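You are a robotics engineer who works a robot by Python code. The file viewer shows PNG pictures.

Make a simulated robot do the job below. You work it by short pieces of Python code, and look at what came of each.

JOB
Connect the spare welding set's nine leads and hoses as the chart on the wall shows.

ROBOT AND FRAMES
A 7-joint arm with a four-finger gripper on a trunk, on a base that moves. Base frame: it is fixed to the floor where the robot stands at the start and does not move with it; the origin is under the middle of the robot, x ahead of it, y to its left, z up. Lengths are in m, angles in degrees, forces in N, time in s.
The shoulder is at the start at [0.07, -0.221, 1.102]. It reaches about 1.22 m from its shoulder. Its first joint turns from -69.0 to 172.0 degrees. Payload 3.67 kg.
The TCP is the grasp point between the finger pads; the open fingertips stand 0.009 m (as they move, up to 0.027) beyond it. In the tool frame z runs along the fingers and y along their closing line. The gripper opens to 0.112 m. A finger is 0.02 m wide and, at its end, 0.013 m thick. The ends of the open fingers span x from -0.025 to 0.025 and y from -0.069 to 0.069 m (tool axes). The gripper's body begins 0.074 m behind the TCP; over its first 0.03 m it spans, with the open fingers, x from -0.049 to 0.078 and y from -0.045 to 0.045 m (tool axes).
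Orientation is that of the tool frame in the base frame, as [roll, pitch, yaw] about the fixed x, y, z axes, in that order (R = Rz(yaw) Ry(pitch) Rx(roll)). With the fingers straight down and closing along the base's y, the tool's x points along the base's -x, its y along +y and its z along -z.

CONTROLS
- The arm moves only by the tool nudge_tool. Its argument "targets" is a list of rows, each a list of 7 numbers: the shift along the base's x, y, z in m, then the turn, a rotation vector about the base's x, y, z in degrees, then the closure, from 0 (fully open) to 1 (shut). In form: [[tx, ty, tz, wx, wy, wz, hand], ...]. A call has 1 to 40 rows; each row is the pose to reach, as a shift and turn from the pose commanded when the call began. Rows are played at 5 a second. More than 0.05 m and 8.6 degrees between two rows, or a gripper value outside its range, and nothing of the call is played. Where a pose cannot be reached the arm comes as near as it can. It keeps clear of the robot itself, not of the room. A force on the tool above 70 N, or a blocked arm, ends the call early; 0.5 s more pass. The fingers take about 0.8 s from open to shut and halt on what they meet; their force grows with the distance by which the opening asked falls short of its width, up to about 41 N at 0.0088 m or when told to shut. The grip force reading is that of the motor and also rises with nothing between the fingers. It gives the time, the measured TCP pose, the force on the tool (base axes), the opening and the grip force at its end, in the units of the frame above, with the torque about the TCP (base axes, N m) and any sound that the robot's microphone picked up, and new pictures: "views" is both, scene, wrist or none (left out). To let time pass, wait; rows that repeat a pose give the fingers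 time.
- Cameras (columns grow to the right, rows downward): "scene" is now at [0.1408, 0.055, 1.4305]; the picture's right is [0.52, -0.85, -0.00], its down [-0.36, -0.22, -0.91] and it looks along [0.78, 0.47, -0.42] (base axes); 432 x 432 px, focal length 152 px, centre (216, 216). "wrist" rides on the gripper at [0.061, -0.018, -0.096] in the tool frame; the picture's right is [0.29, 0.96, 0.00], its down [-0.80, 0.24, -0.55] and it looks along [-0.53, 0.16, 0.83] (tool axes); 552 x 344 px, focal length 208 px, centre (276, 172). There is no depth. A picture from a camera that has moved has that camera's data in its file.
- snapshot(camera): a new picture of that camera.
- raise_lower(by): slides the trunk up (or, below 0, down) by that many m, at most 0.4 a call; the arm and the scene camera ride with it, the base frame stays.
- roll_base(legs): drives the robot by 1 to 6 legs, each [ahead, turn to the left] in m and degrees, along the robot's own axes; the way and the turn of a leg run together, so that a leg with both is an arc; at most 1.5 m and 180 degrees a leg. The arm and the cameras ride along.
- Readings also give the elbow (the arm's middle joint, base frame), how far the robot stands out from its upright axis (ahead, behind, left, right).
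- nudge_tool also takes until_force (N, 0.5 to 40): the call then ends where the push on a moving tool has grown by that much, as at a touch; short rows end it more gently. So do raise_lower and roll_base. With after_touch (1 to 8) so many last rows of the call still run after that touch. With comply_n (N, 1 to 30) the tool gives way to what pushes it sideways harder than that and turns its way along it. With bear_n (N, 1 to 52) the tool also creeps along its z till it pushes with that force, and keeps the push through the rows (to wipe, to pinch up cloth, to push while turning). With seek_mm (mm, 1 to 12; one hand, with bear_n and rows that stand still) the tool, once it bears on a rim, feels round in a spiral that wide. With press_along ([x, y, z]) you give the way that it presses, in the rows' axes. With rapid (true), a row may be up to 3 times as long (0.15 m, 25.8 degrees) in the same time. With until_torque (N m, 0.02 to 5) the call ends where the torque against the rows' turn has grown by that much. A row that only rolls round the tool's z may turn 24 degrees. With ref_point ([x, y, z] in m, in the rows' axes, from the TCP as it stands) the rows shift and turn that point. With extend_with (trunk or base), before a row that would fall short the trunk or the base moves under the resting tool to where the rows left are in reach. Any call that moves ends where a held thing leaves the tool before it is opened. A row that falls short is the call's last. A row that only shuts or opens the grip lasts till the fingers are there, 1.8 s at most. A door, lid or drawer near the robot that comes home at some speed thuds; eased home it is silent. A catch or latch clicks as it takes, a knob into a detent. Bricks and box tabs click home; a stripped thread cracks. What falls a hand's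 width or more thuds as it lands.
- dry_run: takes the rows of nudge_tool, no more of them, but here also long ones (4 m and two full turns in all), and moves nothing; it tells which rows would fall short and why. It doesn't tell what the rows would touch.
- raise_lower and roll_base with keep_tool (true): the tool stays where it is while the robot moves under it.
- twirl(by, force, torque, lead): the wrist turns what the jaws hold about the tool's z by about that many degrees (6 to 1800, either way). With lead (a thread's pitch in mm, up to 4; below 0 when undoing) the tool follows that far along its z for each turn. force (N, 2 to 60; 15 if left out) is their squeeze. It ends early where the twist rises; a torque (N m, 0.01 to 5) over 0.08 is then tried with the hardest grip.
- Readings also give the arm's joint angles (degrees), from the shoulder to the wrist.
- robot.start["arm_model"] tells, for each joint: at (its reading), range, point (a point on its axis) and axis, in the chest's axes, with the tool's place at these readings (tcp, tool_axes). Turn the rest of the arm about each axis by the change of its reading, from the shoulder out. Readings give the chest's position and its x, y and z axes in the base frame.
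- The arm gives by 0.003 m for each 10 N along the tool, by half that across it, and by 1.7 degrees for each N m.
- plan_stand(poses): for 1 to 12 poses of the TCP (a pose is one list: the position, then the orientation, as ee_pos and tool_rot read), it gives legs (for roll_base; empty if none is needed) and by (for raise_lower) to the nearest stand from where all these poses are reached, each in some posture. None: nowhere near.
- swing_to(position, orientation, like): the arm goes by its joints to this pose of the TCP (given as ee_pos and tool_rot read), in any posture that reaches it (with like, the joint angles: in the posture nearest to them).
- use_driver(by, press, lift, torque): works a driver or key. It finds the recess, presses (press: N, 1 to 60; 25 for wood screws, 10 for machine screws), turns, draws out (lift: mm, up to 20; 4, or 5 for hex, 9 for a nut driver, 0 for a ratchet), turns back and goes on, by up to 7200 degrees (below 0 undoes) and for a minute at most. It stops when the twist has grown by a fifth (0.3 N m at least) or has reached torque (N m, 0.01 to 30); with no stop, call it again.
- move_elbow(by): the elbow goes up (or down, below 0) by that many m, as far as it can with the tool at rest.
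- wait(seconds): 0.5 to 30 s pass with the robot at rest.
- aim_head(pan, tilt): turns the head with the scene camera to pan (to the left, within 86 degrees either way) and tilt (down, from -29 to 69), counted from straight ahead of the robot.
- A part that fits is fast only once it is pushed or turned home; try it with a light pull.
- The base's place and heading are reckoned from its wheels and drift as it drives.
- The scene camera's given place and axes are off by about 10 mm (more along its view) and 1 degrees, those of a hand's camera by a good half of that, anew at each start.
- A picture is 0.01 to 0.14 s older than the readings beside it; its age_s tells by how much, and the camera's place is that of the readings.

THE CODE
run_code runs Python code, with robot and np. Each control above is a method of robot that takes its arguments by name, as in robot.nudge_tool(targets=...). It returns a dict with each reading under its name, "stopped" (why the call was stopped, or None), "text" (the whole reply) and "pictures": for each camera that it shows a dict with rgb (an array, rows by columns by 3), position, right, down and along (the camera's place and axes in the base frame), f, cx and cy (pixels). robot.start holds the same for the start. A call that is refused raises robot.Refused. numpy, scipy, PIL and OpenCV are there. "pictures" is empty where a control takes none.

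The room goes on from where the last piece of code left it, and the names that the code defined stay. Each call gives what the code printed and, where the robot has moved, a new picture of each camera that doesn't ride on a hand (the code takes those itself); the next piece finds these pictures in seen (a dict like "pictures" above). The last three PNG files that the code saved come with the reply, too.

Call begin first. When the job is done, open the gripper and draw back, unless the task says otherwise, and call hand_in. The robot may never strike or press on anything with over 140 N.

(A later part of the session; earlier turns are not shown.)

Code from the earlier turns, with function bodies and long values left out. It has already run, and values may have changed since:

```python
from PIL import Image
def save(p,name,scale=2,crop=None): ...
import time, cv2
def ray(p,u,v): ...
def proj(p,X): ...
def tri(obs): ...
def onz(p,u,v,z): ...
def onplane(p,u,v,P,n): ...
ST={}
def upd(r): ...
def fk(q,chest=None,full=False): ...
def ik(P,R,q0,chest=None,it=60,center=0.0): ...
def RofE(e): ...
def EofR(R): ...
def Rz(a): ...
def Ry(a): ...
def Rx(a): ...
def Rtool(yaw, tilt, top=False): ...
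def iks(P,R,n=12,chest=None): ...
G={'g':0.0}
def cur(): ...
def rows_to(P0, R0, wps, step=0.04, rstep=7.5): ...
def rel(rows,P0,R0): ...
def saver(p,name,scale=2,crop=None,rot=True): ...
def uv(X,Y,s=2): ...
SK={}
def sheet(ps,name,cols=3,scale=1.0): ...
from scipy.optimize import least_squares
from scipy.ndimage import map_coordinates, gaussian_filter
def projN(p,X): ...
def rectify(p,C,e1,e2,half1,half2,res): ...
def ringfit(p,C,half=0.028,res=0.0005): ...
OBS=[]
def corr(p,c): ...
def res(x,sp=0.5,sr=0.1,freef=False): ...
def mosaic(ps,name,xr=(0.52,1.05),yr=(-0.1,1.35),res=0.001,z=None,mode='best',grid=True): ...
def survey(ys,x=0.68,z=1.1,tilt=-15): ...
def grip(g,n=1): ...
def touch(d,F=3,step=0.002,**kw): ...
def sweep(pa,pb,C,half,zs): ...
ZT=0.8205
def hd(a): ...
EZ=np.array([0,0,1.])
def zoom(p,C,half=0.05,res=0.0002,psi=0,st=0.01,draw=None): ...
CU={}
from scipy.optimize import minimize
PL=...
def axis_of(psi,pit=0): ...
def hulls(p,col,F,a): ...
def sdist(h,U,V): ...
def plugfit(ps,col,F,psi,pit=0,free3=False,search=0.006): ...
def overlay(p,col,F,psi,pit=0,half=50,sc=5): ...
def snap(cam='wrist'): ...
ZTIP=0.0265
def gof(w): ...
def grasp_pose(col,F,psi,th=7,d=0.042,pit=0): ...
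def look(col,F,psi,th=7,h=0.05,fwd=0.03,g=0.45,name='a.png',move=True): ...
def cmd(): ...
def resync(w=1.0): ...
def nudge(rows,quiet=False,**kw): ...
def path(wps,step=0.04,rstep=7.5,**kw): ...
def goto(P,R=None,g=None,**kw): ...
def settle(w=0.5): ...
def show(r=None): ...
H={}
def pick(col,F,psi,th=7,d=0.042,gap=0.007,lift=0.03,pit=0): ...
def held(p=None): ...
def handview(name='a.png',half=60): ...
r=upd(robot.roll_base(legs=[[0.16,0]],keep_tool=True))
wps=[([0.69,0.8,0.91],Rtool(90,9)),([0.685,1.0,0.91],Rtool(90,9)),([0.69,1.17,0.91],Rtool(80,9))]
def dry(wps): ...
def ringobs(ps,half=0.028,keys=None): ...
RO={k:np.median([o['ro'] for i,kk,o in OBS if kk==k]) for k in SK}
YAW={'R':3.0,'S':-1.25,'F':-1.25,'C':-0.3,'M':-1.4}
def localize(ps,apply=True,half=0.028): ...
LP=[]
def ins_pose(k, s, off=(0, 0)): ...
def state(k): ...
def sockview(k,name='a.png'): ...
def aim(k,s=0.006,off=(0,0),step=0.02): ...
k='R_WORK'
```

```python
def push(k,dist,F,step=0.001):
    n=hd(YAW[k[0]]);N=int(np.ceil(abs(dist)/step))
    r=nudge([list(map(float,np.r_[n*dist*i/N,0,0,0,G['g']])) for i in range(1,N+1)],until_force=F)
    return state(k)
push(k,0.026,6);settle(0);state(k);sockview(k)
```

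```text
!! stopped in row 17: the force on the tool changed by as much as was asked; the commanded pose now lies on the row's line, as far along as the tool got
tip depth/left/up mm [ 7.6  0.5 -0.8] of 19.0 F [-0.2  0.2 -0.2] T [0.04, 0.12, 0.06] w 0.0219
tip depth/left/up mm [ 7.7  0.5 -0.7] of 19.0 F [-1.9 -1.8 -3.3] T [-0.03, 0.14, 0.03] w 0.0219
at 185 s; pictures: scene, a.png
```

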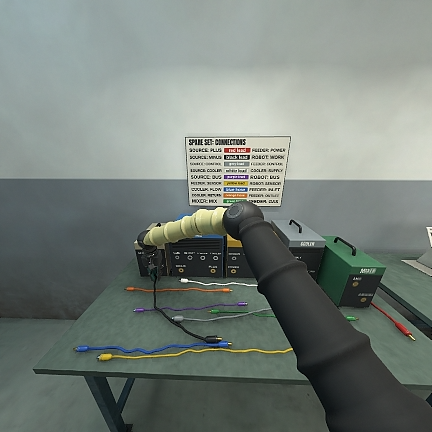

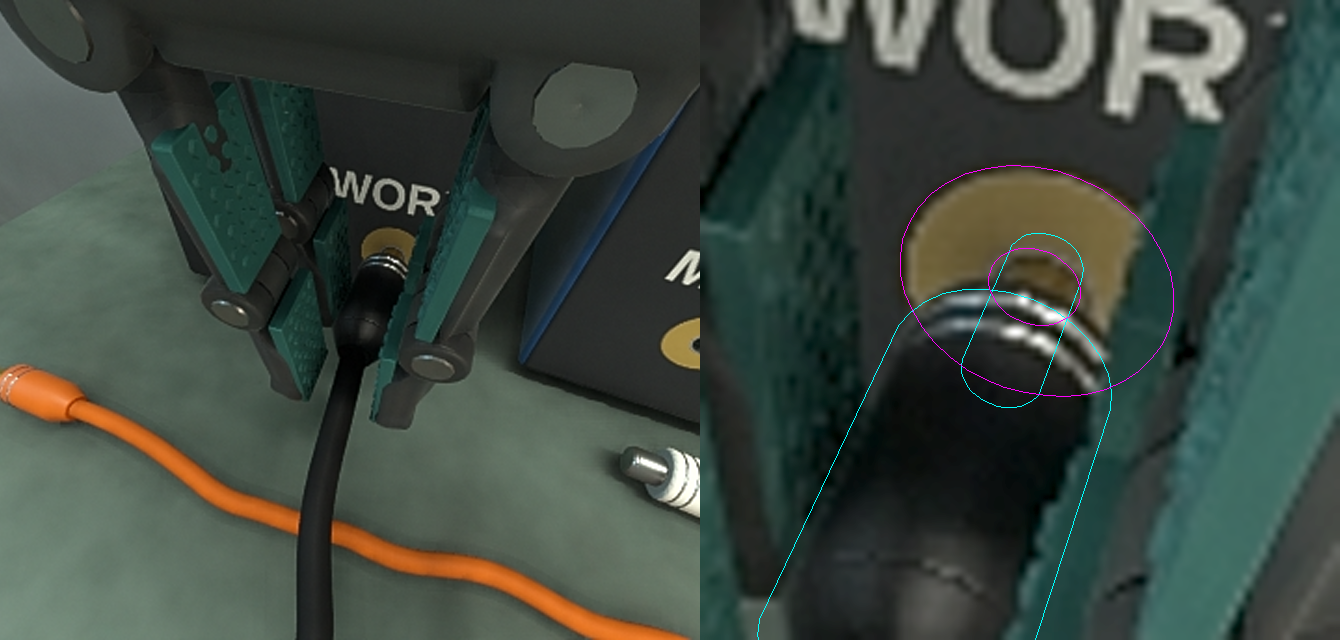

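```python
n=hd(YAW['R'])
for i in range(9):
    f=np.array(ST['force'])
    r=nudge([list(map(float,np.r_[n*0.002+(np.array([0,-0.0002,-0.0004]) if i==0 else 0),0,0,0,1.0]))]*2)
    s=state(k)
    if ST['force'][0]<-24 or s[0]>20.5:break
sockview(k)
```

```text
tip depth/left/up mm [ 7.6  0.5 -0.7] of 19.0 F [-4.2 -0.6 -1.4] T [-0.04, 0.13, 0.01] w 0.0219
tip depth/left/up mm [ 8.4  0.2 -0.6] of 19.0 F [-3.8  0.2 -2. ] T [-0.05, 0.17, 0.0] w 0.0219
tip depth/left/up mm [11.9  0.3 -0.3] of 19.0 F [-5.3 -1.4 -0.8] T [-0.04, 0.12, 0.02] w 0.0219
tip depth/left/up mm [13.9  0.6 -2.1] of 19.0 F [-8.  -0.6 -2.2] T [-0.06, 0.2, 0.01] w 0.0219
tip depth/left/up mm [13.3  0.4 -0.8] of 19.0 F [-10.9  -1.7  -2.3] T [-0.11, 0.22, -0.04] w 0.0219
tip depth/left/up mm [14.6  0.2 -0.6] of 19.0 F [-13.7  -2.8  -1.8] T [-0.09, 0.31, -0.08] w 0.0219
tip depth/left/up mm [15.   1.  -1.1] of 19.0 F [-18.7  -3.5  -1.8] T [-0.1, 0.42, -0.05] w 0.0219
  !! heard: snap
tip depth/left/up mm [18.5  0.4 -0.7] of 19.0 F [-13.3  -1.8  -2.8] T [-0.04, 0.32, -0.04] w 0.0219
tip depth/left/up mm [18.7  0.2 -0.7] of 19.0 F [-18.4  -3.   -2.9] T [-0.05, 0.34, -0.11] w 0.0219
at 190 s; pictures: scene, a.png
```

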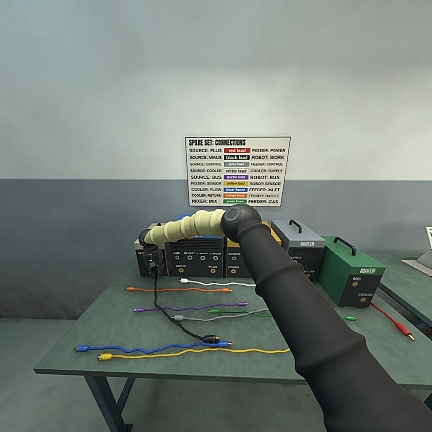

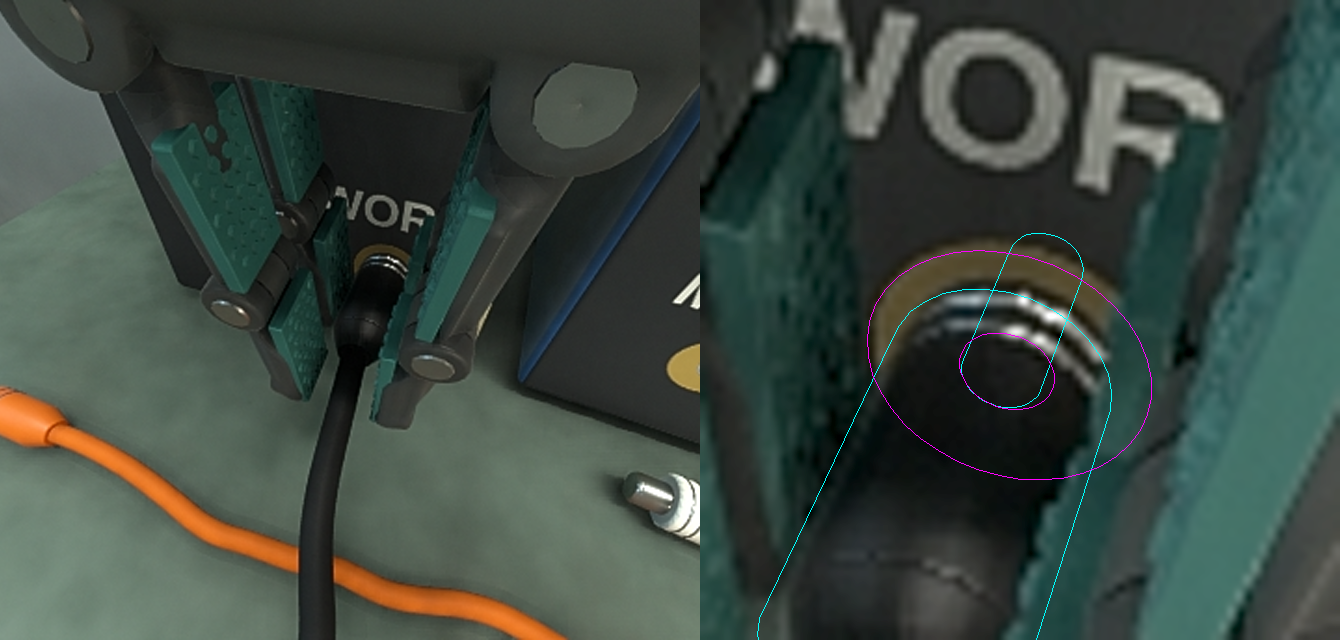

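```python
def unload(k,target=0.0,tol=1.5,n_it=6):
    n=hd(YAW[k[0]])
    for i in range(n_it):
        f=np.array(ST['force']);fa=f@n
        if abs(fa-target)<tol:break
        d=np.clip((fa-target)/3000.,-0.004,0.004)
        nudge([list(map(float,np.r_[n*d,0,0,0,G['g']]))]*3)
    return state(k)
unload(k);s0=state(k);unload(k,5.0);s1=state(k);unload(k)
def release(k,back=0.02,up=0.05,gap=0.007):
    g=gof(2*PL[H['col']][0]/1e3+2*gap);grip(g);n=hd(YAW[k[0]]);P,R=cmd()
    path([(P-n*0.004,R),(P-n*0.008+EZ*0.02,R),(P-n*back+EZ*up,R)],step=0.01);settle()
release(k);show();p=snap();saver(p,'a.png',2)
print(ringobs([p]) and localize([p],False) and '')
```

```text
tip depth/left/up mm [19.8  1.5 -1.5] of 19.0 F [-1.1 -0.6 -1.5] T [-0.03, 0.04, -0.05] w 0.0219
tip depth/left/up mm [19.8  1.5 -1.5] of 19.0 F [-1.1 -0.6 -1.5] T [-0.03, 0.04, -0.05] w 0.0219
tip depth/left/up mm [19.7  1.5 -1.5] of 19.0 F [ 3.9  3.1 -2.2] T [0.06, -0.04, 0.16] w 0.0219
tip depth/left/up mm [19.7  1.5 -1.5] of 19.0 F [ 3.9  3.1 -2.2] T [0.06, -0.04, 0.16] w 0.0219
tip depth/left/up mm [19.7  1.4 -1.6] of 19.0 F [-0.7 -0.1 -2.2] T [0.03, 0.08, 0.07] w 0.0219
t 197.9 P [0.9157, 1.0657, 0.9458] rot [180.0, 8.9, -176.6] F [0.2, -0.2, -0.9] T [0.04, 0.0, -0.03] w 0.0355 0.2 q [117.0, -11.0, 57.0, 70.0, -58.0, -64.0, 66.0] elb [0.67, 0.66, 1.32] lean 0.0
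obs [(0, 'R_BUS'), (0, 'S_BUS'), (0, 'S_MINUS')]
shift mm,deg [-0.6  -0.79  0.11 -0.18] +- [0.47 0.46 0.34 0.21] rms 0.03412800230439197
at 198 s; pictures: scene, a.png
```

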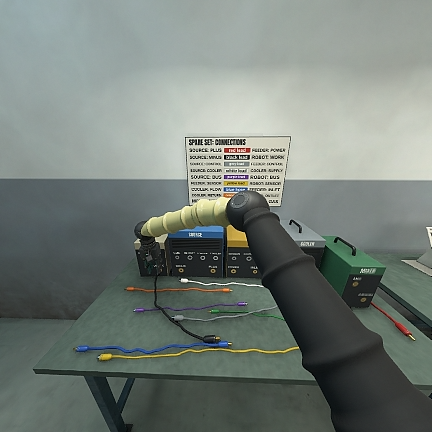

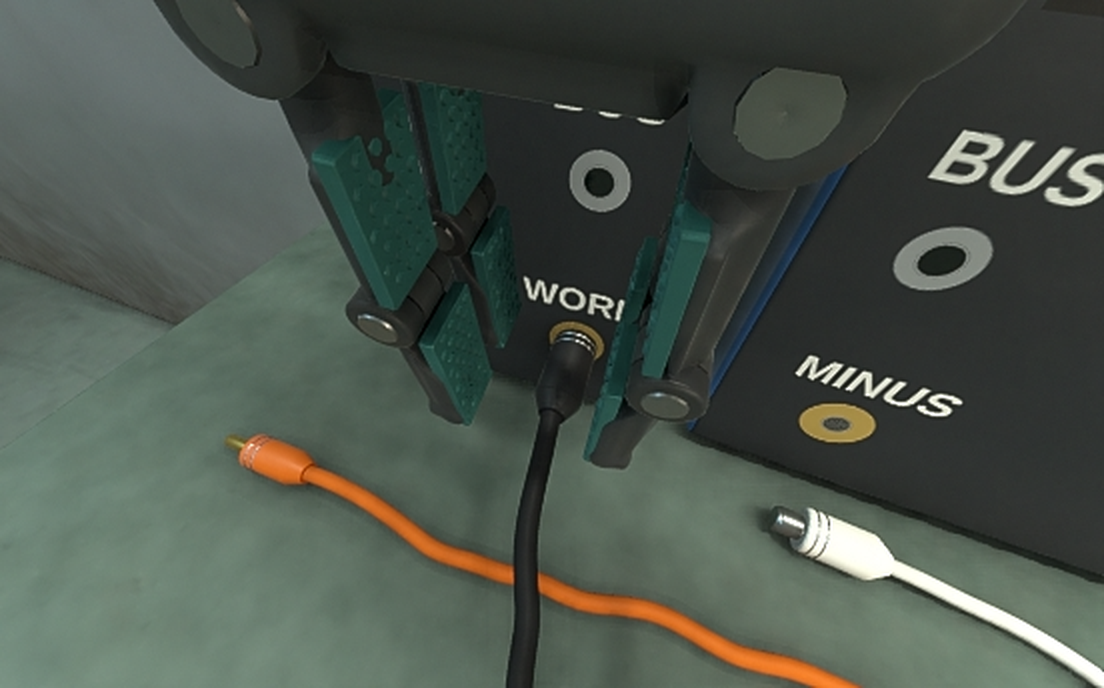

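```python
PL['black']=PL['red']=(11,38,46,5.5,4,20)
def over(x,y,z=1.0,yaw=0,name='a.png',half=0.16,res=0.0004,tilt=-5):
    # camera roughly above (x,y)
    P=np.array([x,y,z])+hd(yaw)*0.03
    r=goto(P,Rtool(yaw,tilt),0.0);settle();p=snap()
    mosaic([p],name,(x-half*0.7,x+half*0.7),(y-half,y+half),res,ZT+0.008);G['ov']=p;return p
goto([0.86,1.05,1.02],Rtool(0,5))
p=over(0.68,0.82);show()
```

```text
t 201.5 P [0.7107, 0.82, 0.9996] rot [-179.9, -4.6, 180.0] F [-0.3, 0.4, -0.1] T [-0.02, -0.03, 0.03] w 0.1118 0.1 q [131.0, 17.0, 58.0, 114.0, -52.0, -63.0, 75.0] elb [0.61, 0.41, 1.43] lean 0.0
at 201 s; pictures: scene, a.png
```

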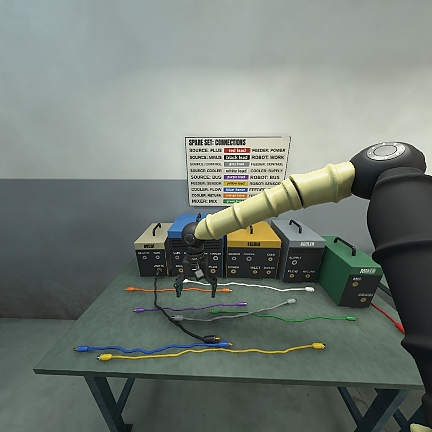

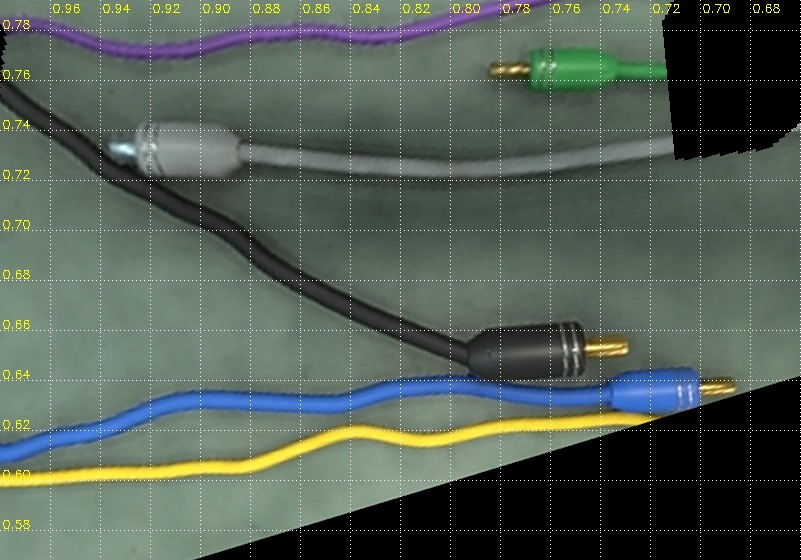

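```python
def grabcable(C,psi,dia,gap=0.005,h=0.0008):
    R=Rtool(psi,0);P=np.array([C[0],C[1],ZT+ZTIP+0.0005+h]);g=gof(dia+2*gap)
    goto(P+EZ*0.06,R,g);goto(P+EZ*0.018,R,g);settle()
    r=goto(P,R,g,step=0.0015,until_force=3.0,quiet=True);settle(0);dz=cur()[0][2]-P[2]
    print('down dz',round(dz*1e3,1),bool(r['stopped']),ST['force'])
    if dz>0.003:print('HIGH CONTACT');return False
    grip(gof(max(0,dia-0.005)));settle(0);print('w',ST['grip_width'],ST['gripper_force']);return True
goto([0.69,0.85,0.95],Rtool(-60,0),0.7)
if grabcable((0.6795,0.86),-118,0.009):
    P,R=cmd()
    path([(P+EZ*0.02,R),(P+[0.006,0,0.02],Rz(16)@R),(P+[0.006,0,0.001],Rz(16)@R)],step=0.008,rstep=4)
    grip(gof(0.02));goto(cmd()[0]+EZ*0.05,step=0.015)
    p=over(0.68,0.79,z=0.97,yaw=-90,half=0.12,res=0.0003)
show()
```

```text
down dz 0.4 False [0.0, -0.8, 0.0]
w 0.0083 21.5
t 219.1 P [0.6789, 0.7612, 0.971] rot [-179.9, -5.1, 89.7] F [0.7, 0.6, 0.5] T [-0.04, 0.01, -0.01] w 0.1116 0.1 q [151.0, 7.0, 33.0, 126.0, -30.0, -34.0, 143.0] elb [0.49, 0.48, 1.55] lean -0.0001
at 219 s; pictures: scene, a.png
```

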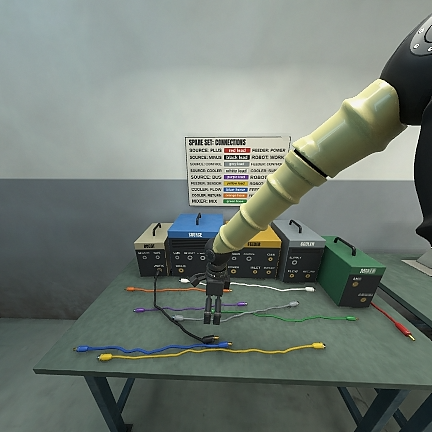

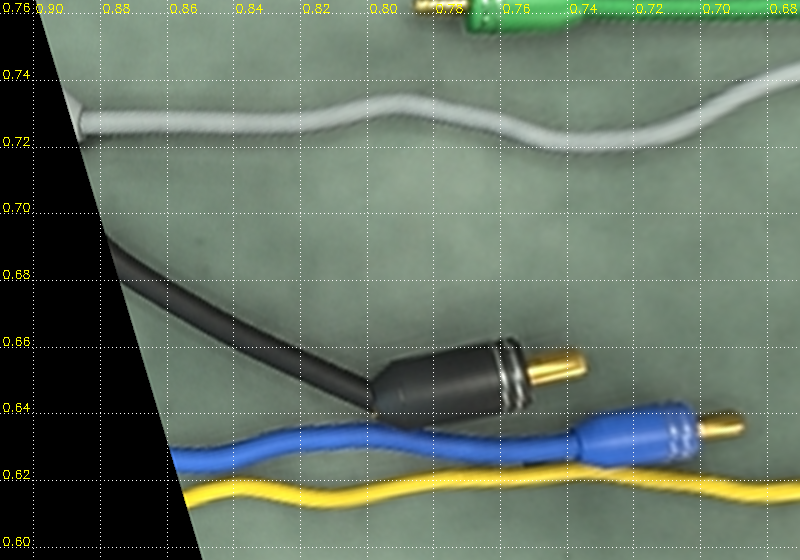

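```python
Fk,pk,_=plugfit([p],'black',(0.652,0.753),-78);print(Fk,pk)
def shallow(col,F,psi,h=0.0085,d=0.022,gap=0.006):
    R=Rtool(psi,0);P=np.array(F)-hd(psi)*d;P[2]=ZT+ZTIP+0.0005+h;dia=2*PL[col][0]/1e3;g=gof(dia+2*gap)
    goto(P+EZ*0.05,R,g);goto(P+EZ*0.02,R,g);settle()
    r=goto(P,R,g,step=0.0015,until_force=3.0,quiet=True);settle(0);dz=cur()[0][2]-P[2]
    print('down dz',round(dz*1e3,1),bool(r['stopped']),ST['force'])
    if dz>0.003:print('HIGH CONTACT');return False
    grip(gof(dia-0.005));settle(0);print('w',ST['grip_width'],ST['gripper_force'])
    Pm,Rm=cur();Ft=Rm.T@(np.array(F)-Pm);Ft[1]=0;H.update(col=col,F=Ft,a=np.array([-1.,0,0]));return True
if shallow('black',Fk,pk):
    goto(cmd()[0]+EZ*0.025,step=0.01);settle();handview();show()
```

```text
[0.6503 0.7574 0.8315] -83.75444688087872
down dz -1.7 False [0.0, 0.5, 0.2]
w 0.0213 16.6
t 228.8 P [0.6484, 0.7779, 0.8808] rot [-179.9, 0.2, 95.8] F [0.3, 0.3, -1.6] T [-0.01, 0.0, -0.01] w 0.0213 16.5 q [146.0, -4.0, 32.0, 128.0, -36.0, -25.0, 146.0] elb [0.52, 0.58, 1.52] lean 0.0001
at 229 s; pictures: scene, a.png
```

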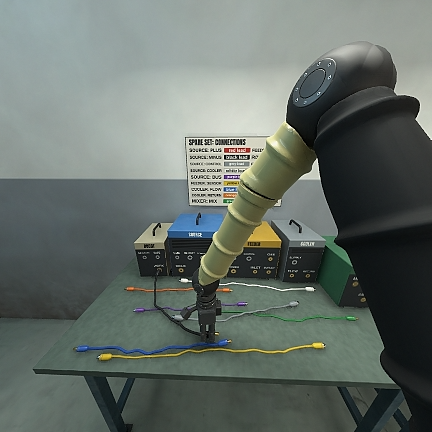

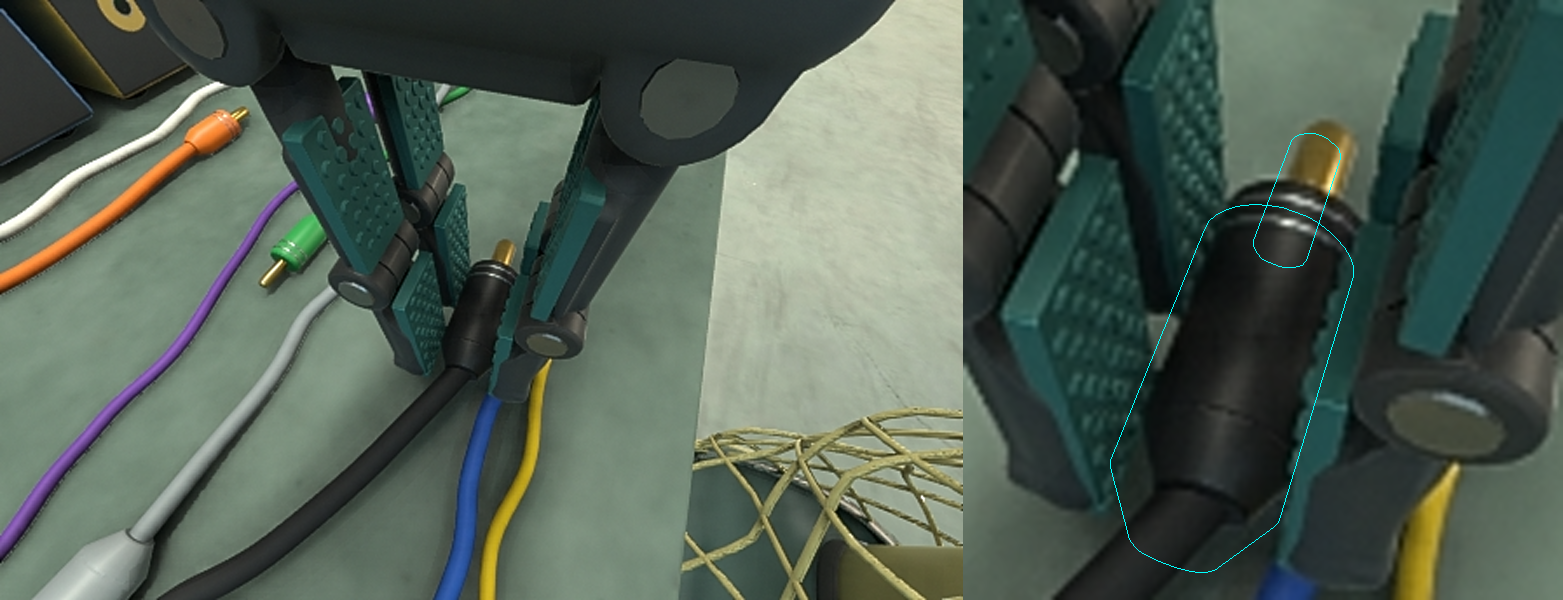

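```python
def setdown(xy,psi,gap=0.006,extra=0.0):
    R=Rtool(psi,np.degrees(np.arctan2(H['a'][2],-H['a'][0])));r=PL[H['col']][0]/1e3
    P=np.array([xy[0],xy[1],ZT+r+0.0005+extra])-R@H['F']
    goto(P+EZ*0.02,R,step=0.02);goto(P,R,step=0.002,until_force=3,quiet=True);settle(0);print('dz',round((cur()[0][2]-P[2])*1e3,1))
    grip(gof(2*r+2*gap));goto(cmd()[0]+EZ*0.045,step=0.015)
setdown((0.680,0.762),-98)
Fk,pk=look('black',(0.680,0.758),-98,th=9);show()
```

```text
dz 0.5
black [0.6971 0.7771 0.8315] -95.3
t 235.9 P [0.6793, 0.7504, 0.901] rot [-179.9, 9.1, 82.1] F [-0.2, 1.2, 0.0] T [-0.03, -0.02, -0.03] w 0.0619 0.0 q [149.0, -7.0, 28.0, 123.0, -29.0, -35.0, 152.0] elb [0.5, 0.61, 1.53] lean 0.0001
at 236 s; pictures: scene, a.png
```

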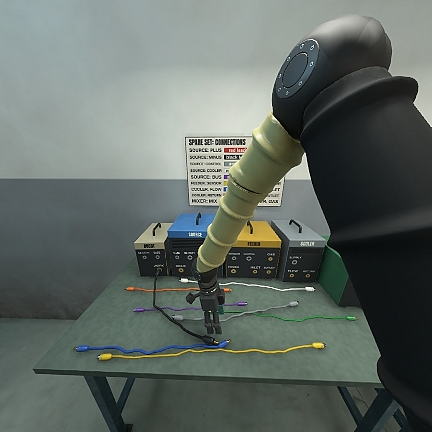

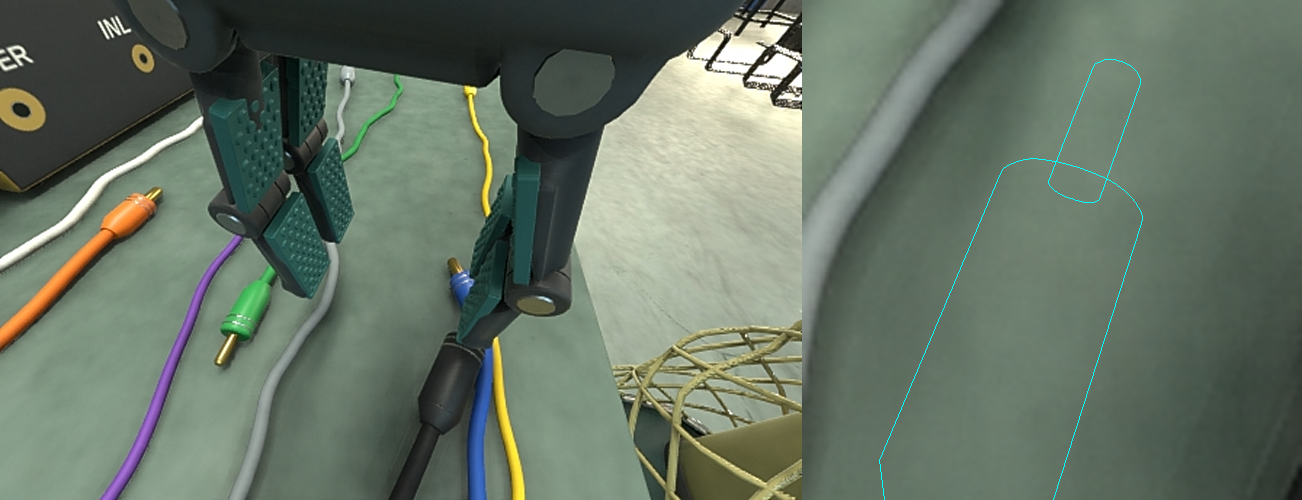

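```python
p=over(0.66,0.79,z=0.95,yaw=-90,half=0.10,res=0.00025)
```

```text
at 237 s; pictures: scene, a.png
```

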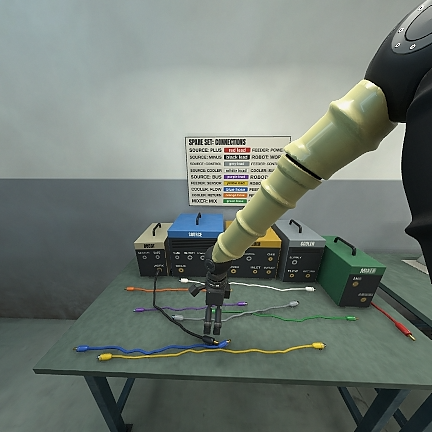

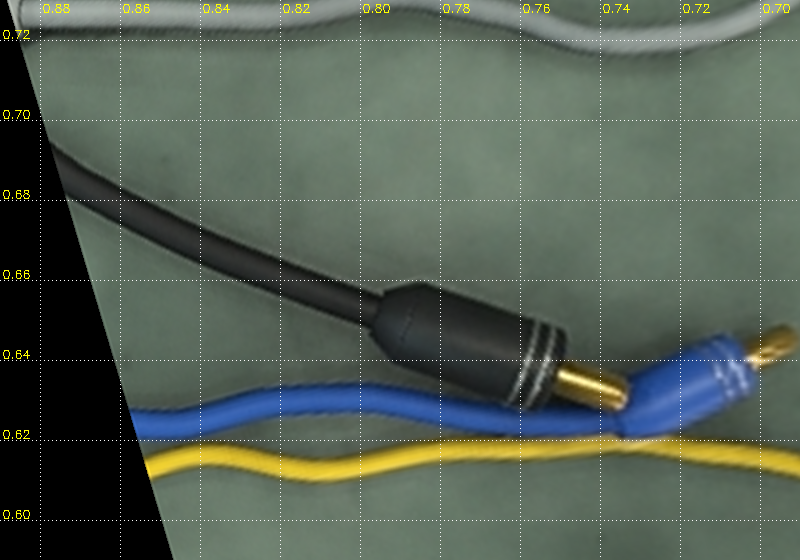

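```python
def regrasp(xy,psi,th=9,d=0.041,gap=0.002):
    col=H['col'];r=PL[col][0]/1e3
    R=Rtool(psi,np.degrees(np.arctan2(H['a'][2],-H['a'][0])));F=np.array([xy[0],xy[1],ZT+r])
    P=F-R@H['F']+EZ*0.001
    goto(P+EZ*0.02,R,step=0.02);goto(P,R,step=0.002,until_force=3,quiet=True);settle(0)
    g=gof(2*r+2*gap);grip(g)
    P2,R2=grasp_pose(col,F,psi,th,d)
    goto(P2+EZ*0.005,R2,step=0.005,rstep=3);settle()
    rr=goto(P2-EZ*0.0015,R2,step=0.0012,until_force=3,quiet=True);settle(0)
    p=snap();print('down',bool(rr['stopped']),round((p['P'][2]-P2[2])*1e3,1),ST['force'])
    return F,p
def sethand(col,F,psi,p,pit=0):
    Ft=p['R'].T@(np.array(F)-p['P']);Ft[1]=0;a=p['R'].T@axis_of(psi,pit);a[1]=0;a/=np.linalg.norm(a);H.update(col=col,F=Ft,a=a);print('in hand',Ft,a)
if shallow('black',np.array([0.6375,0.7525,ZT+0.011]),-106,h=0.009,d=0.028,gap=0.005):
    goto(cmd()[0]+EZ*0.025,step=0.01)
    F,p=regrasp((0.675,0.765),-104)
    sethand('black',F,-104,p);handview(half=50)
```

```text
down dz 0.3 False [0.4, 0.6, -0.6]
w 0.0212 16.7
down True 0.8 [-1.0, 0.1, 1.2]
in hand [-0.037   0.      0.0264] [-0.9873  0.      0.1586]
at 255 s; pictures: scene, a.png
```

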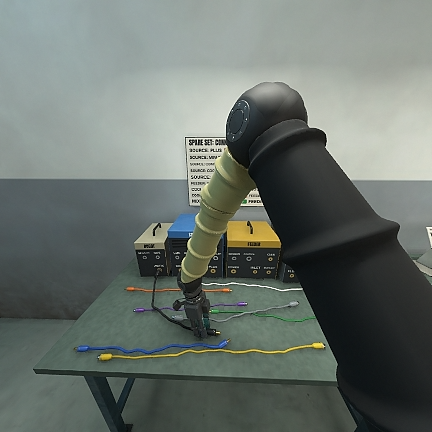

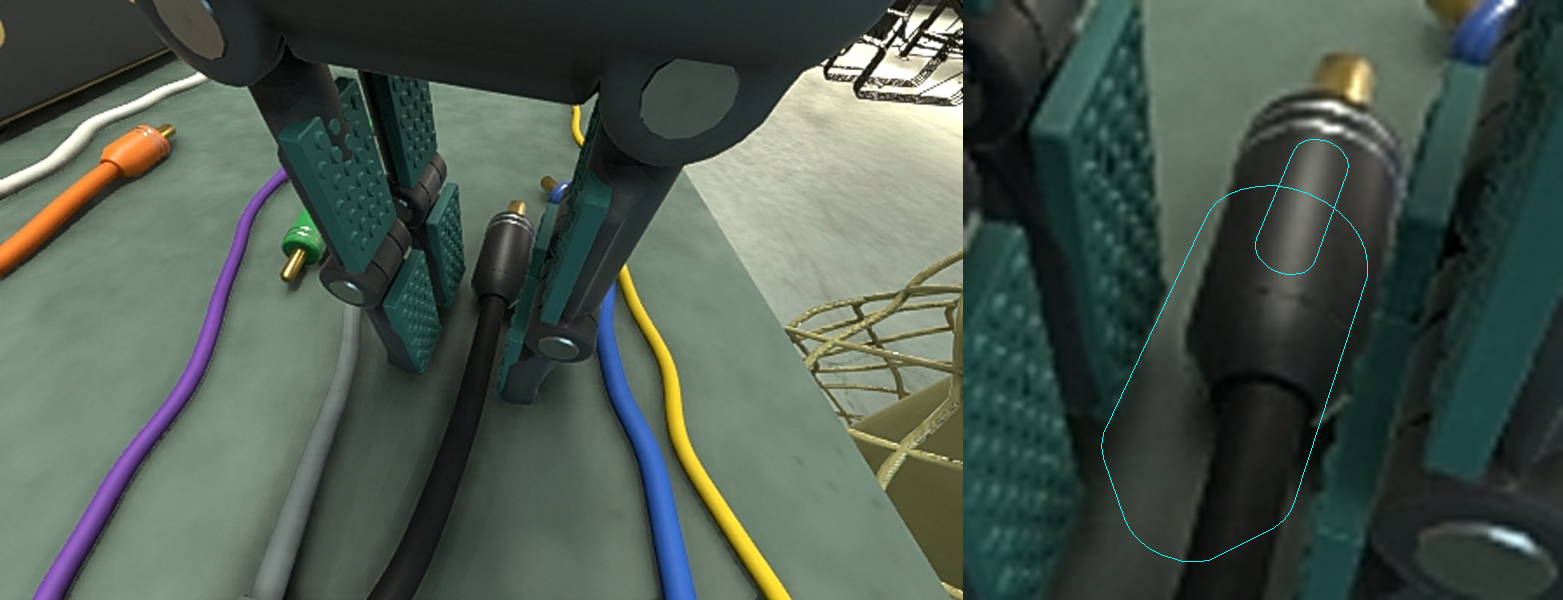

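```python
p=G['hv'];F2,ps2,_=plugfit([p],'black',F+hd(-104)*0.018,-104);print(F2,ps2,(F2-F)@hd(-104))
im1=overlay(p,'black',F2,ps2)
dd=(F2-F)@hd(-104);P,R=cmd()
path([(P+EZ*0.001,R),(P+EZ*0.001+hd(-104)*dd,R),(P+hd(-104)*dd+EZ*0.0002,R)],step=0.005);settle(0);p=snap()
F3,ps3,_=plugfit([p],'black',F2,ps2);print(F3,ps3,(F3-p['P'])@hd(-104),p['P'],ST['force'])
Image.fromarray(np.hstack([im1,overlay(p,'black',F3,ps3)])).save('a.png')
```

```text
[0.681  0.7925 0.8315] -100.58409791864942 -0.02811188479045624
[0.6895 0.8257 0.8315] -101.44952242406241 0.00689516425785567 [0.6924 0.8321 0.8514] [0.5, -1.0, 0.3]
at 257 s; pictures: scene, a.png
```

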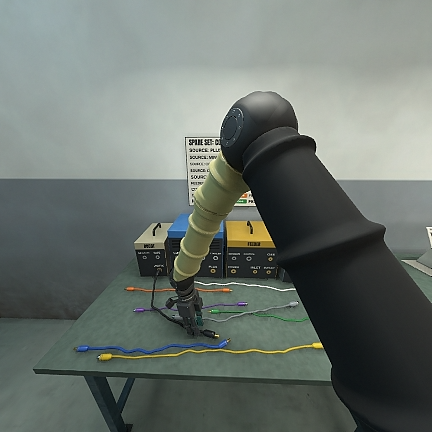

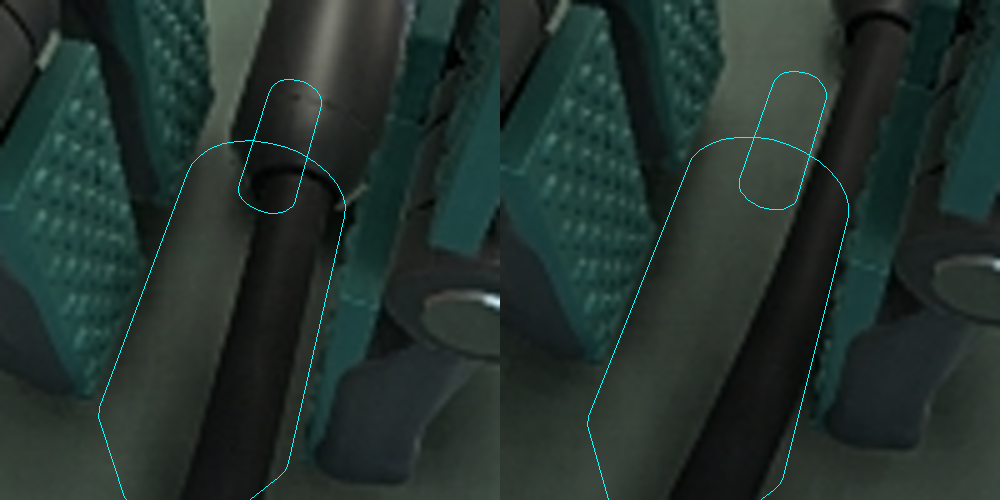

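```python
def gam(im,g=0.7): return (255*(np.clip(im,0,255)/255.)**g).astype(np.uint8)
Fg=F+hd(-104)*0.018
Image.fromarray(np.hstack([gam(cv2.resize(np.rot90(p['rgb'],2),(963,600),interpolation=cv2.INTER_CUBIC)),gam(zoom(p,Fg,0.06,0.0002,psi=-104))])).save('a.png')
```

```text
Traceback (most recent call last):
  File "code38", line 4, in <module>
    Image.fromarray(np.hstack([gam(cv2.resize(np.rot90(p['rgb'],2),(963,600),interpolation=cv2.INTER_CUBIC)),gam(zoom(p,Fg,0.06,0.0002,psi=-104))])).save('a.png')
                    ~~~~~~~~~^^^^^^^^^^^^^^^^^^^^^^^^^^^^^^^^^^^^^^^^^^^^^^^^^^^^^^^^^^^^^^^^^^^^^^^^^^^^^^^^^^^^^^^^^^^^^^^^^^^^^^^^^^^^^^^^^^^^^^
ValueError: all the input array dimensions except for the concatenation axis must match exactly, but along dimension 0, the array at index 0 has size 600 and the array at index 1 has size 601
at 257 s; pictures: none, as the robot has not moved
```

```python
def hcat(ims,name):
    h=max(i.shape[0] for i in ims)
    Image.fromarray(np.hstack([np.pad(i,((0,h-i.shape[0]),(0,0),(0,0))) for i in ims])).save(name)
def big(p,h=600): return cv2.resize(np.rot90(p['rgb'],2),(int(552*h/344),h),interpolation=cv2.INTER_CUBIC)
hcat([gam(big(p)),gam(zoom(p,Fg,0.06,0.0002,psi=-104))],'a.png');print(Fg)
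```

```text
[0.6706 0.7475 0.8315]
at 257 s; pictures: a.png
```

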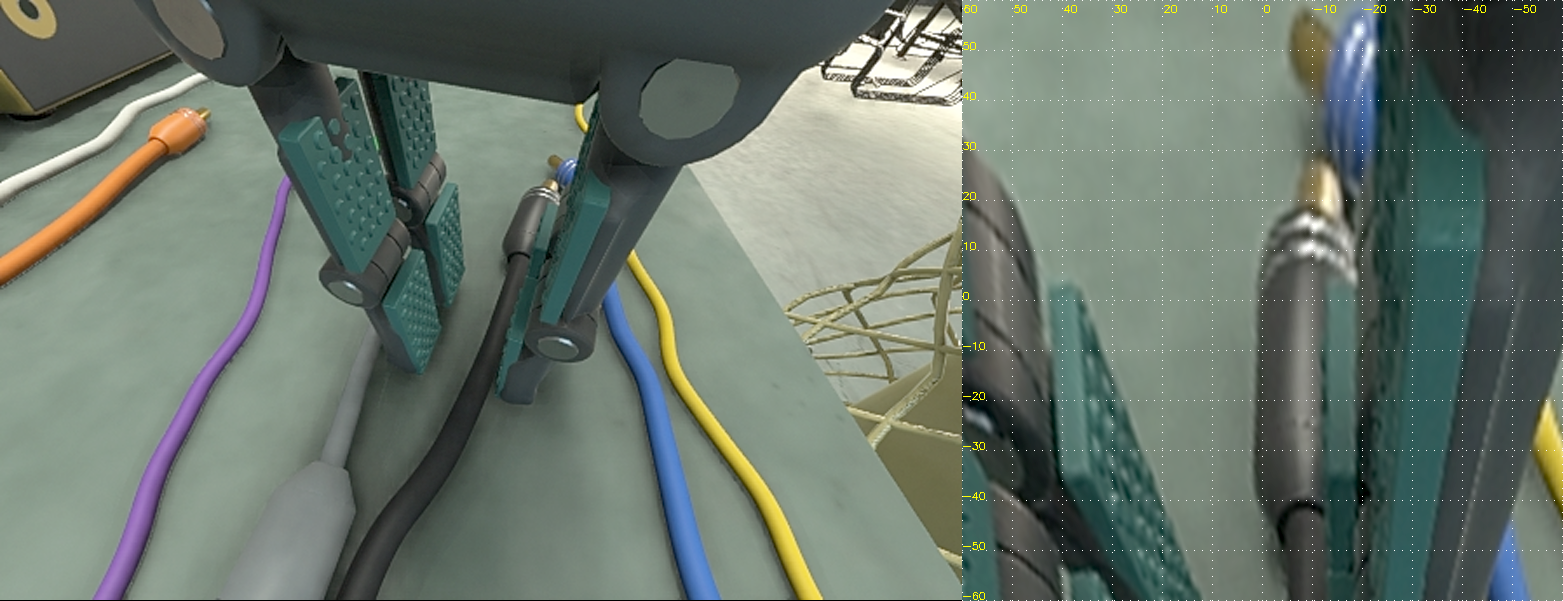

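```python
P,R=cmd();d0=(Fg-P)@hd(-104);print(d0)
path([(P+EZ*0.001,R),(P+EZ*0.001+hd(-104)*(d0-0.041),R)],step=0.003);settle(0);p=snap();show()
Fg2=p['P']+hd(-104)*0.041;Fg2[2]=ZT+0.011
sethand('black',Fg2,-104,p)
hcat([gam(big(p)),gam(overlay(p,'black',Fg2,-104,half=60))],'a.png')
```

```text
0.08680887892645932
t 261.5 P [0.6814, 0.7883, 0.8521] rot [-179.8, 9.0, 75.9] F [1.2, 1.6, 0.0] T [0.04, -0.01, -0.01] w 0.0261 0.2 q [143.0, -12.0, 29.0, 120.0, -28.0, -32.0, 160.0] elb [0.53, 0.66, 1.5] lean 0.0
in hand [-0.0373  0.      0.0268] [-0.9876  0.      0.1572]
at 262 s; pictures: scene, a.png
```

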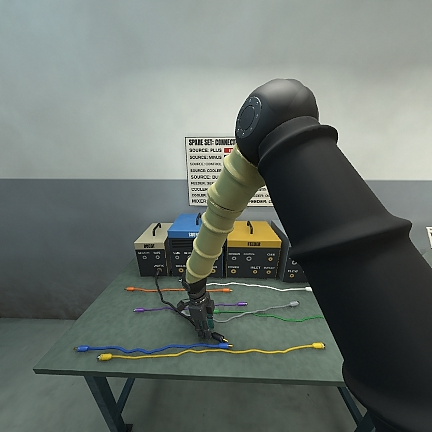

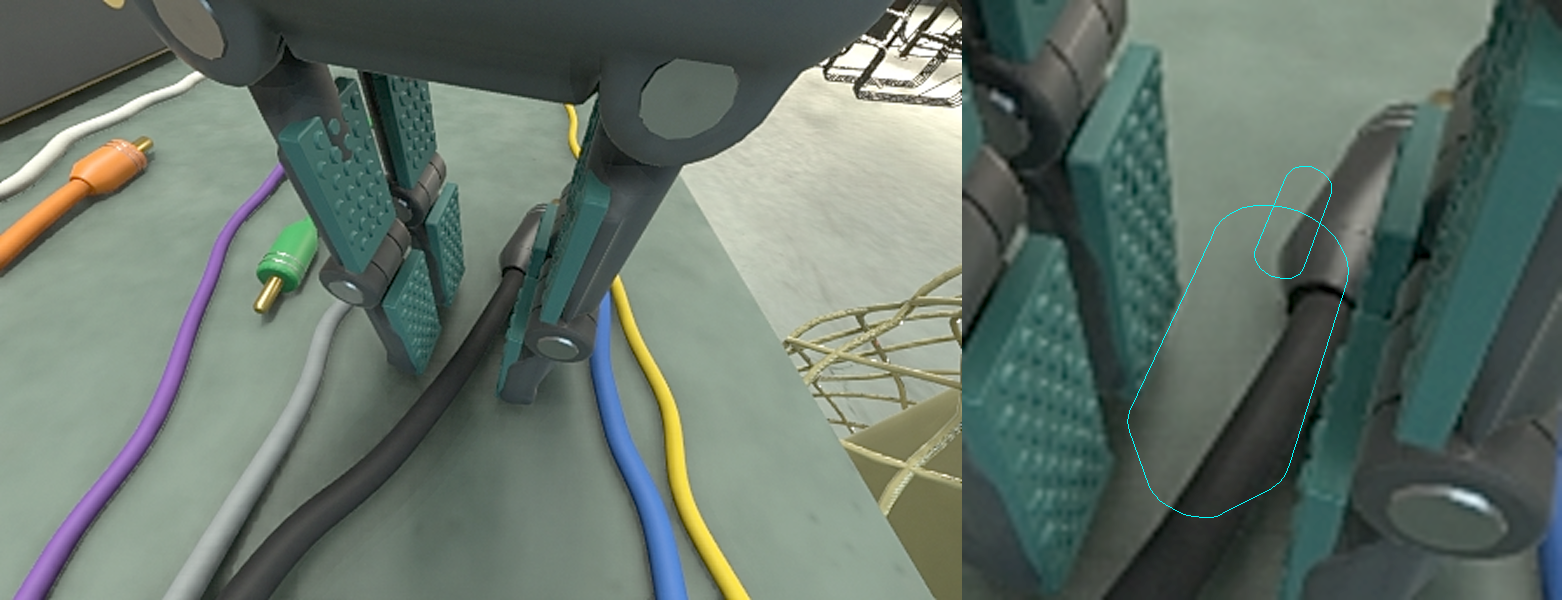

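```python
P,R=cmd();path([(P-hd(-104)*0.01,R),(P-hd(-104)*0.012+EZ*0.05,R)],step=0.01)
p=over(0.67,0.80,z=1.0,yaw=-90,half=0.16,res=0.0004);saver(p,'b.png',1.6)
```

```text
at 265 s; pictures: scene, a.png, b.png
```

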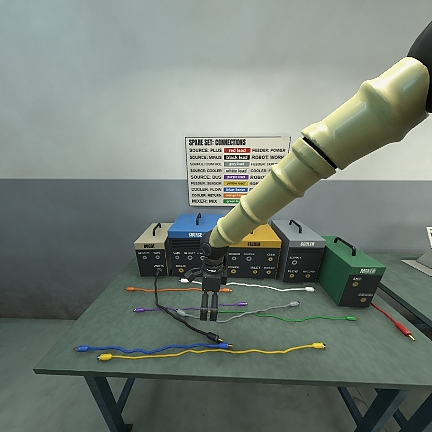

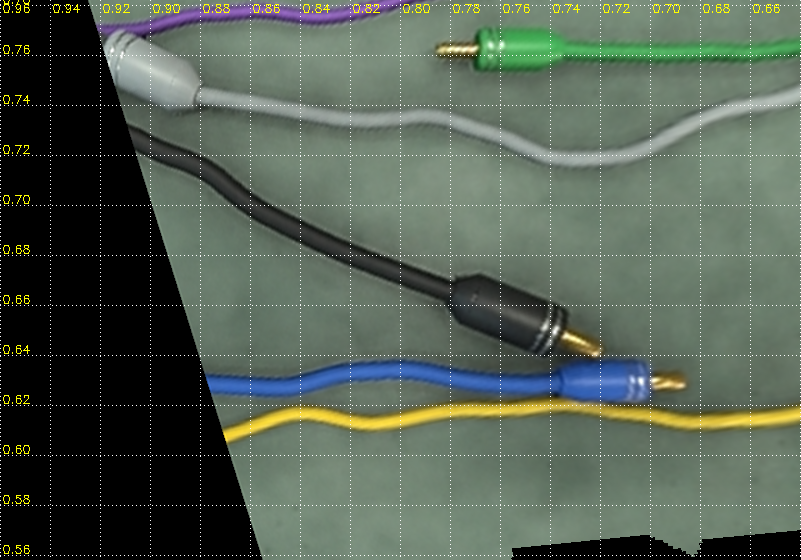

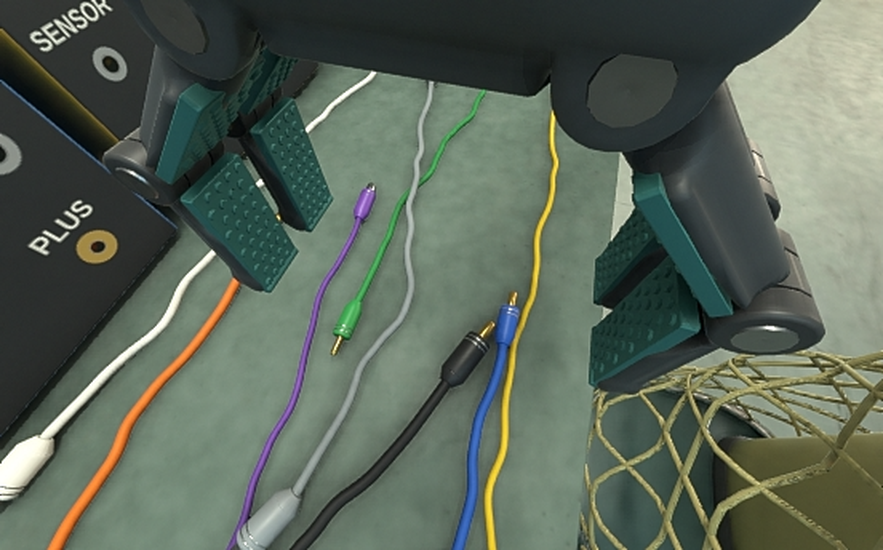

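```python
def contour(hs,n=1.0):
    pts=[];nrm=[]
    for i,h in enumerate(hs):
        h=h.astype(float);e=np.roll(h,-1,0)-h;L=np.linalg.norm(e,axis=1);cs=np.r_[0,np.cumsum(L)]
        t=np.linspace(0,cs[-1],90 if i==0 else 36,endpoint=False);j=np.clip(np.searchsorted(cs,t,'right')-1,0,len(h)-1)
        q=h[j]+e[j]*((t-cs[j])/np.maximum(L[j],1e-9))[:,None];nn=np.c_[e[j,1],-e[j,0]]/np.maximum(L[j],1e-9)[:,None]
        k=sdist(hs[1-i],q[:,0],q[:,1])>0.3
        pts.append(q[k]);nrm.append(nn[k])
    return np.vstack(pts),np.vstack(nrm)
def plugfit(ps,col,F,psi,pit=0,free3=False,rng_=4.0,ra=7.0):
    r=PL[col][0]/1e3;F=np.array([F[0],F[1],ZT+r if len(F)<3 else F[2]]);L=PL[col][2]/2e3
    C=F-axis_of(psi,pit)*L
    def pose(x):
        a=axis_of(psi+x[2],pit+(x[4] if free3 else 0))
        return C+hd(psi)*x[0]/1e3+hd(psi+90)*x[1]/1e3+(EZ*x[3]/1e3 if free3 else 0)+a*L,a
    def grads(p,s):
        I=np.sqrt(np.asarray(p['rgb']).astype(float)+4);I=np.dstack([I.mean(2),1.5*(I[...,0]-I[...,1]),1.5*(I[...,2]-I[...,1])])
        return [gaussian_filter(I,(s,s,0),order=o)*s for o in((0,1,0),(1,0,0))]
    def score(x,GR):
        tot=0
        for p,(gx,gy) in zip(ps,GR):
            q,nn=contour(hulls(p,col,*pose(x)));u=(q[:,0]-0.5).astype(np.float32)[None];v=(q[:,1]-0.5).astype(np.float32)[None]
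            g=cv2.remap(gx,u,v,cv2.INTER_CUBIC)[0]*nn[:,:1]+cv2.remap(gy,u,v,cv2.INTER_CUBIC)[0]*nn[:,1:]
            m=np.linalg.norm(g,axis=1);tot+=np.mean(m/(m+0.5))
        return tot
    GR=[grads(p,1.3) for p in ps];nx=5 if free3 else 3
    c=[np.r_[a,b,t,np.zeros(nx-3)] for a in np.linspace(-rng_,rng_,7) for b in np.linspace(-rng_,rng_,7) for t in np.linspace(-ra,ra,3)]
    c.sort(key=lambda x:-score(x,GR));GR=[grads(p,0.8) for p in ps];best=None
    sc=np.array([1,1,2.5,1,2.5])[:nx];lim=np.array([rng_+2,rng_+2,ra+5,12,20])[:nx]
    for x in c[:3]:
        o=minimize(lambda x:-score(x,GR)+np.sum(np.maximum(0,np.abs(x)-lim)),x,method='Nelder-Mead',options=dict(initial_simplex=np.vstack([x,x+np.diag(sc)]),xatol=0.05,fatol=1e-4))
        if best is None or o.fun<best.fun:best=o
    Fo,a=pose(best.x);G['fit']=(best.x.round(1),round(-best.fun/len(ps),2));print('fit',G['fit'])
    return Fo,np.degrees(np.arctan2(a[1],a[0])),np.degrees(np.arcsin(a[2]))
for k,F,psi in[('orange',(0.8835,0.679),-93),('purple',(0.801,0.613),-82),('black',(0.712,0.679),93),('green',(0.762,0.766),87),('grey',(0.731,0.922),92)]:
    t=time.time();print(k,plugfit([CU[k][0]],k,F,psi),round(time.time()-t,1))
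o=plugfit([p],'black',(0.6485,0.737),-113);print(o)
Fk,pk=look('black',o[0],o[1],th=9,g=0.4)
```

```text
fit (array([ 1.1, -2.6,  3.1]), np.float64(0.76))
orange (array([0.8818, 0.678 , 0.829 ]), np.float64(-89.93745979906733), np.float64(0.0)) 0.8
fit (array([ 2.4,  3.4, -2.4]), np.float64(0.72))
purple (array([0.8039, 0.611 , 0.8285]), np.float64(-84.35726144279937), np.float64(0.0)) 0.9
fit (array([-2.2,  4. , -4.2]), np.float64(0.64))
black (array([0.7099, 0.6766, 0.8315]), np.float64(88.75466521375239), np.float64(0.0)) 0.7
fit (array([ 2.9, -3.1,  3.5]), np.float64(0.73))
green (array([0.7642, 0.7688, 0.8285]), np.float64(90.49071122175602), np.float64(0.0)) 0.9
fit (array([-2.6,  2.8, -4.4]), np.float64(0.46))
grey (array([0.7297, 0.9193, 0.831 ]), np.float64(87.64800188163902), np.float64(0.0)) 0.8
fit (array([-1.2, -0.9,  0.7]), np.float64(0.67))
(array([0.6485, 0.7383, 0.8315]), np.float64(-112.25060398643367), np.float64(0.0))
fit (array([ 0.1, -1. ,  0.3]), np.float64(0.58))
black [0.6476 0.7386 0.8315] -111.9
at 267 s; pictures: scene, a.png
```

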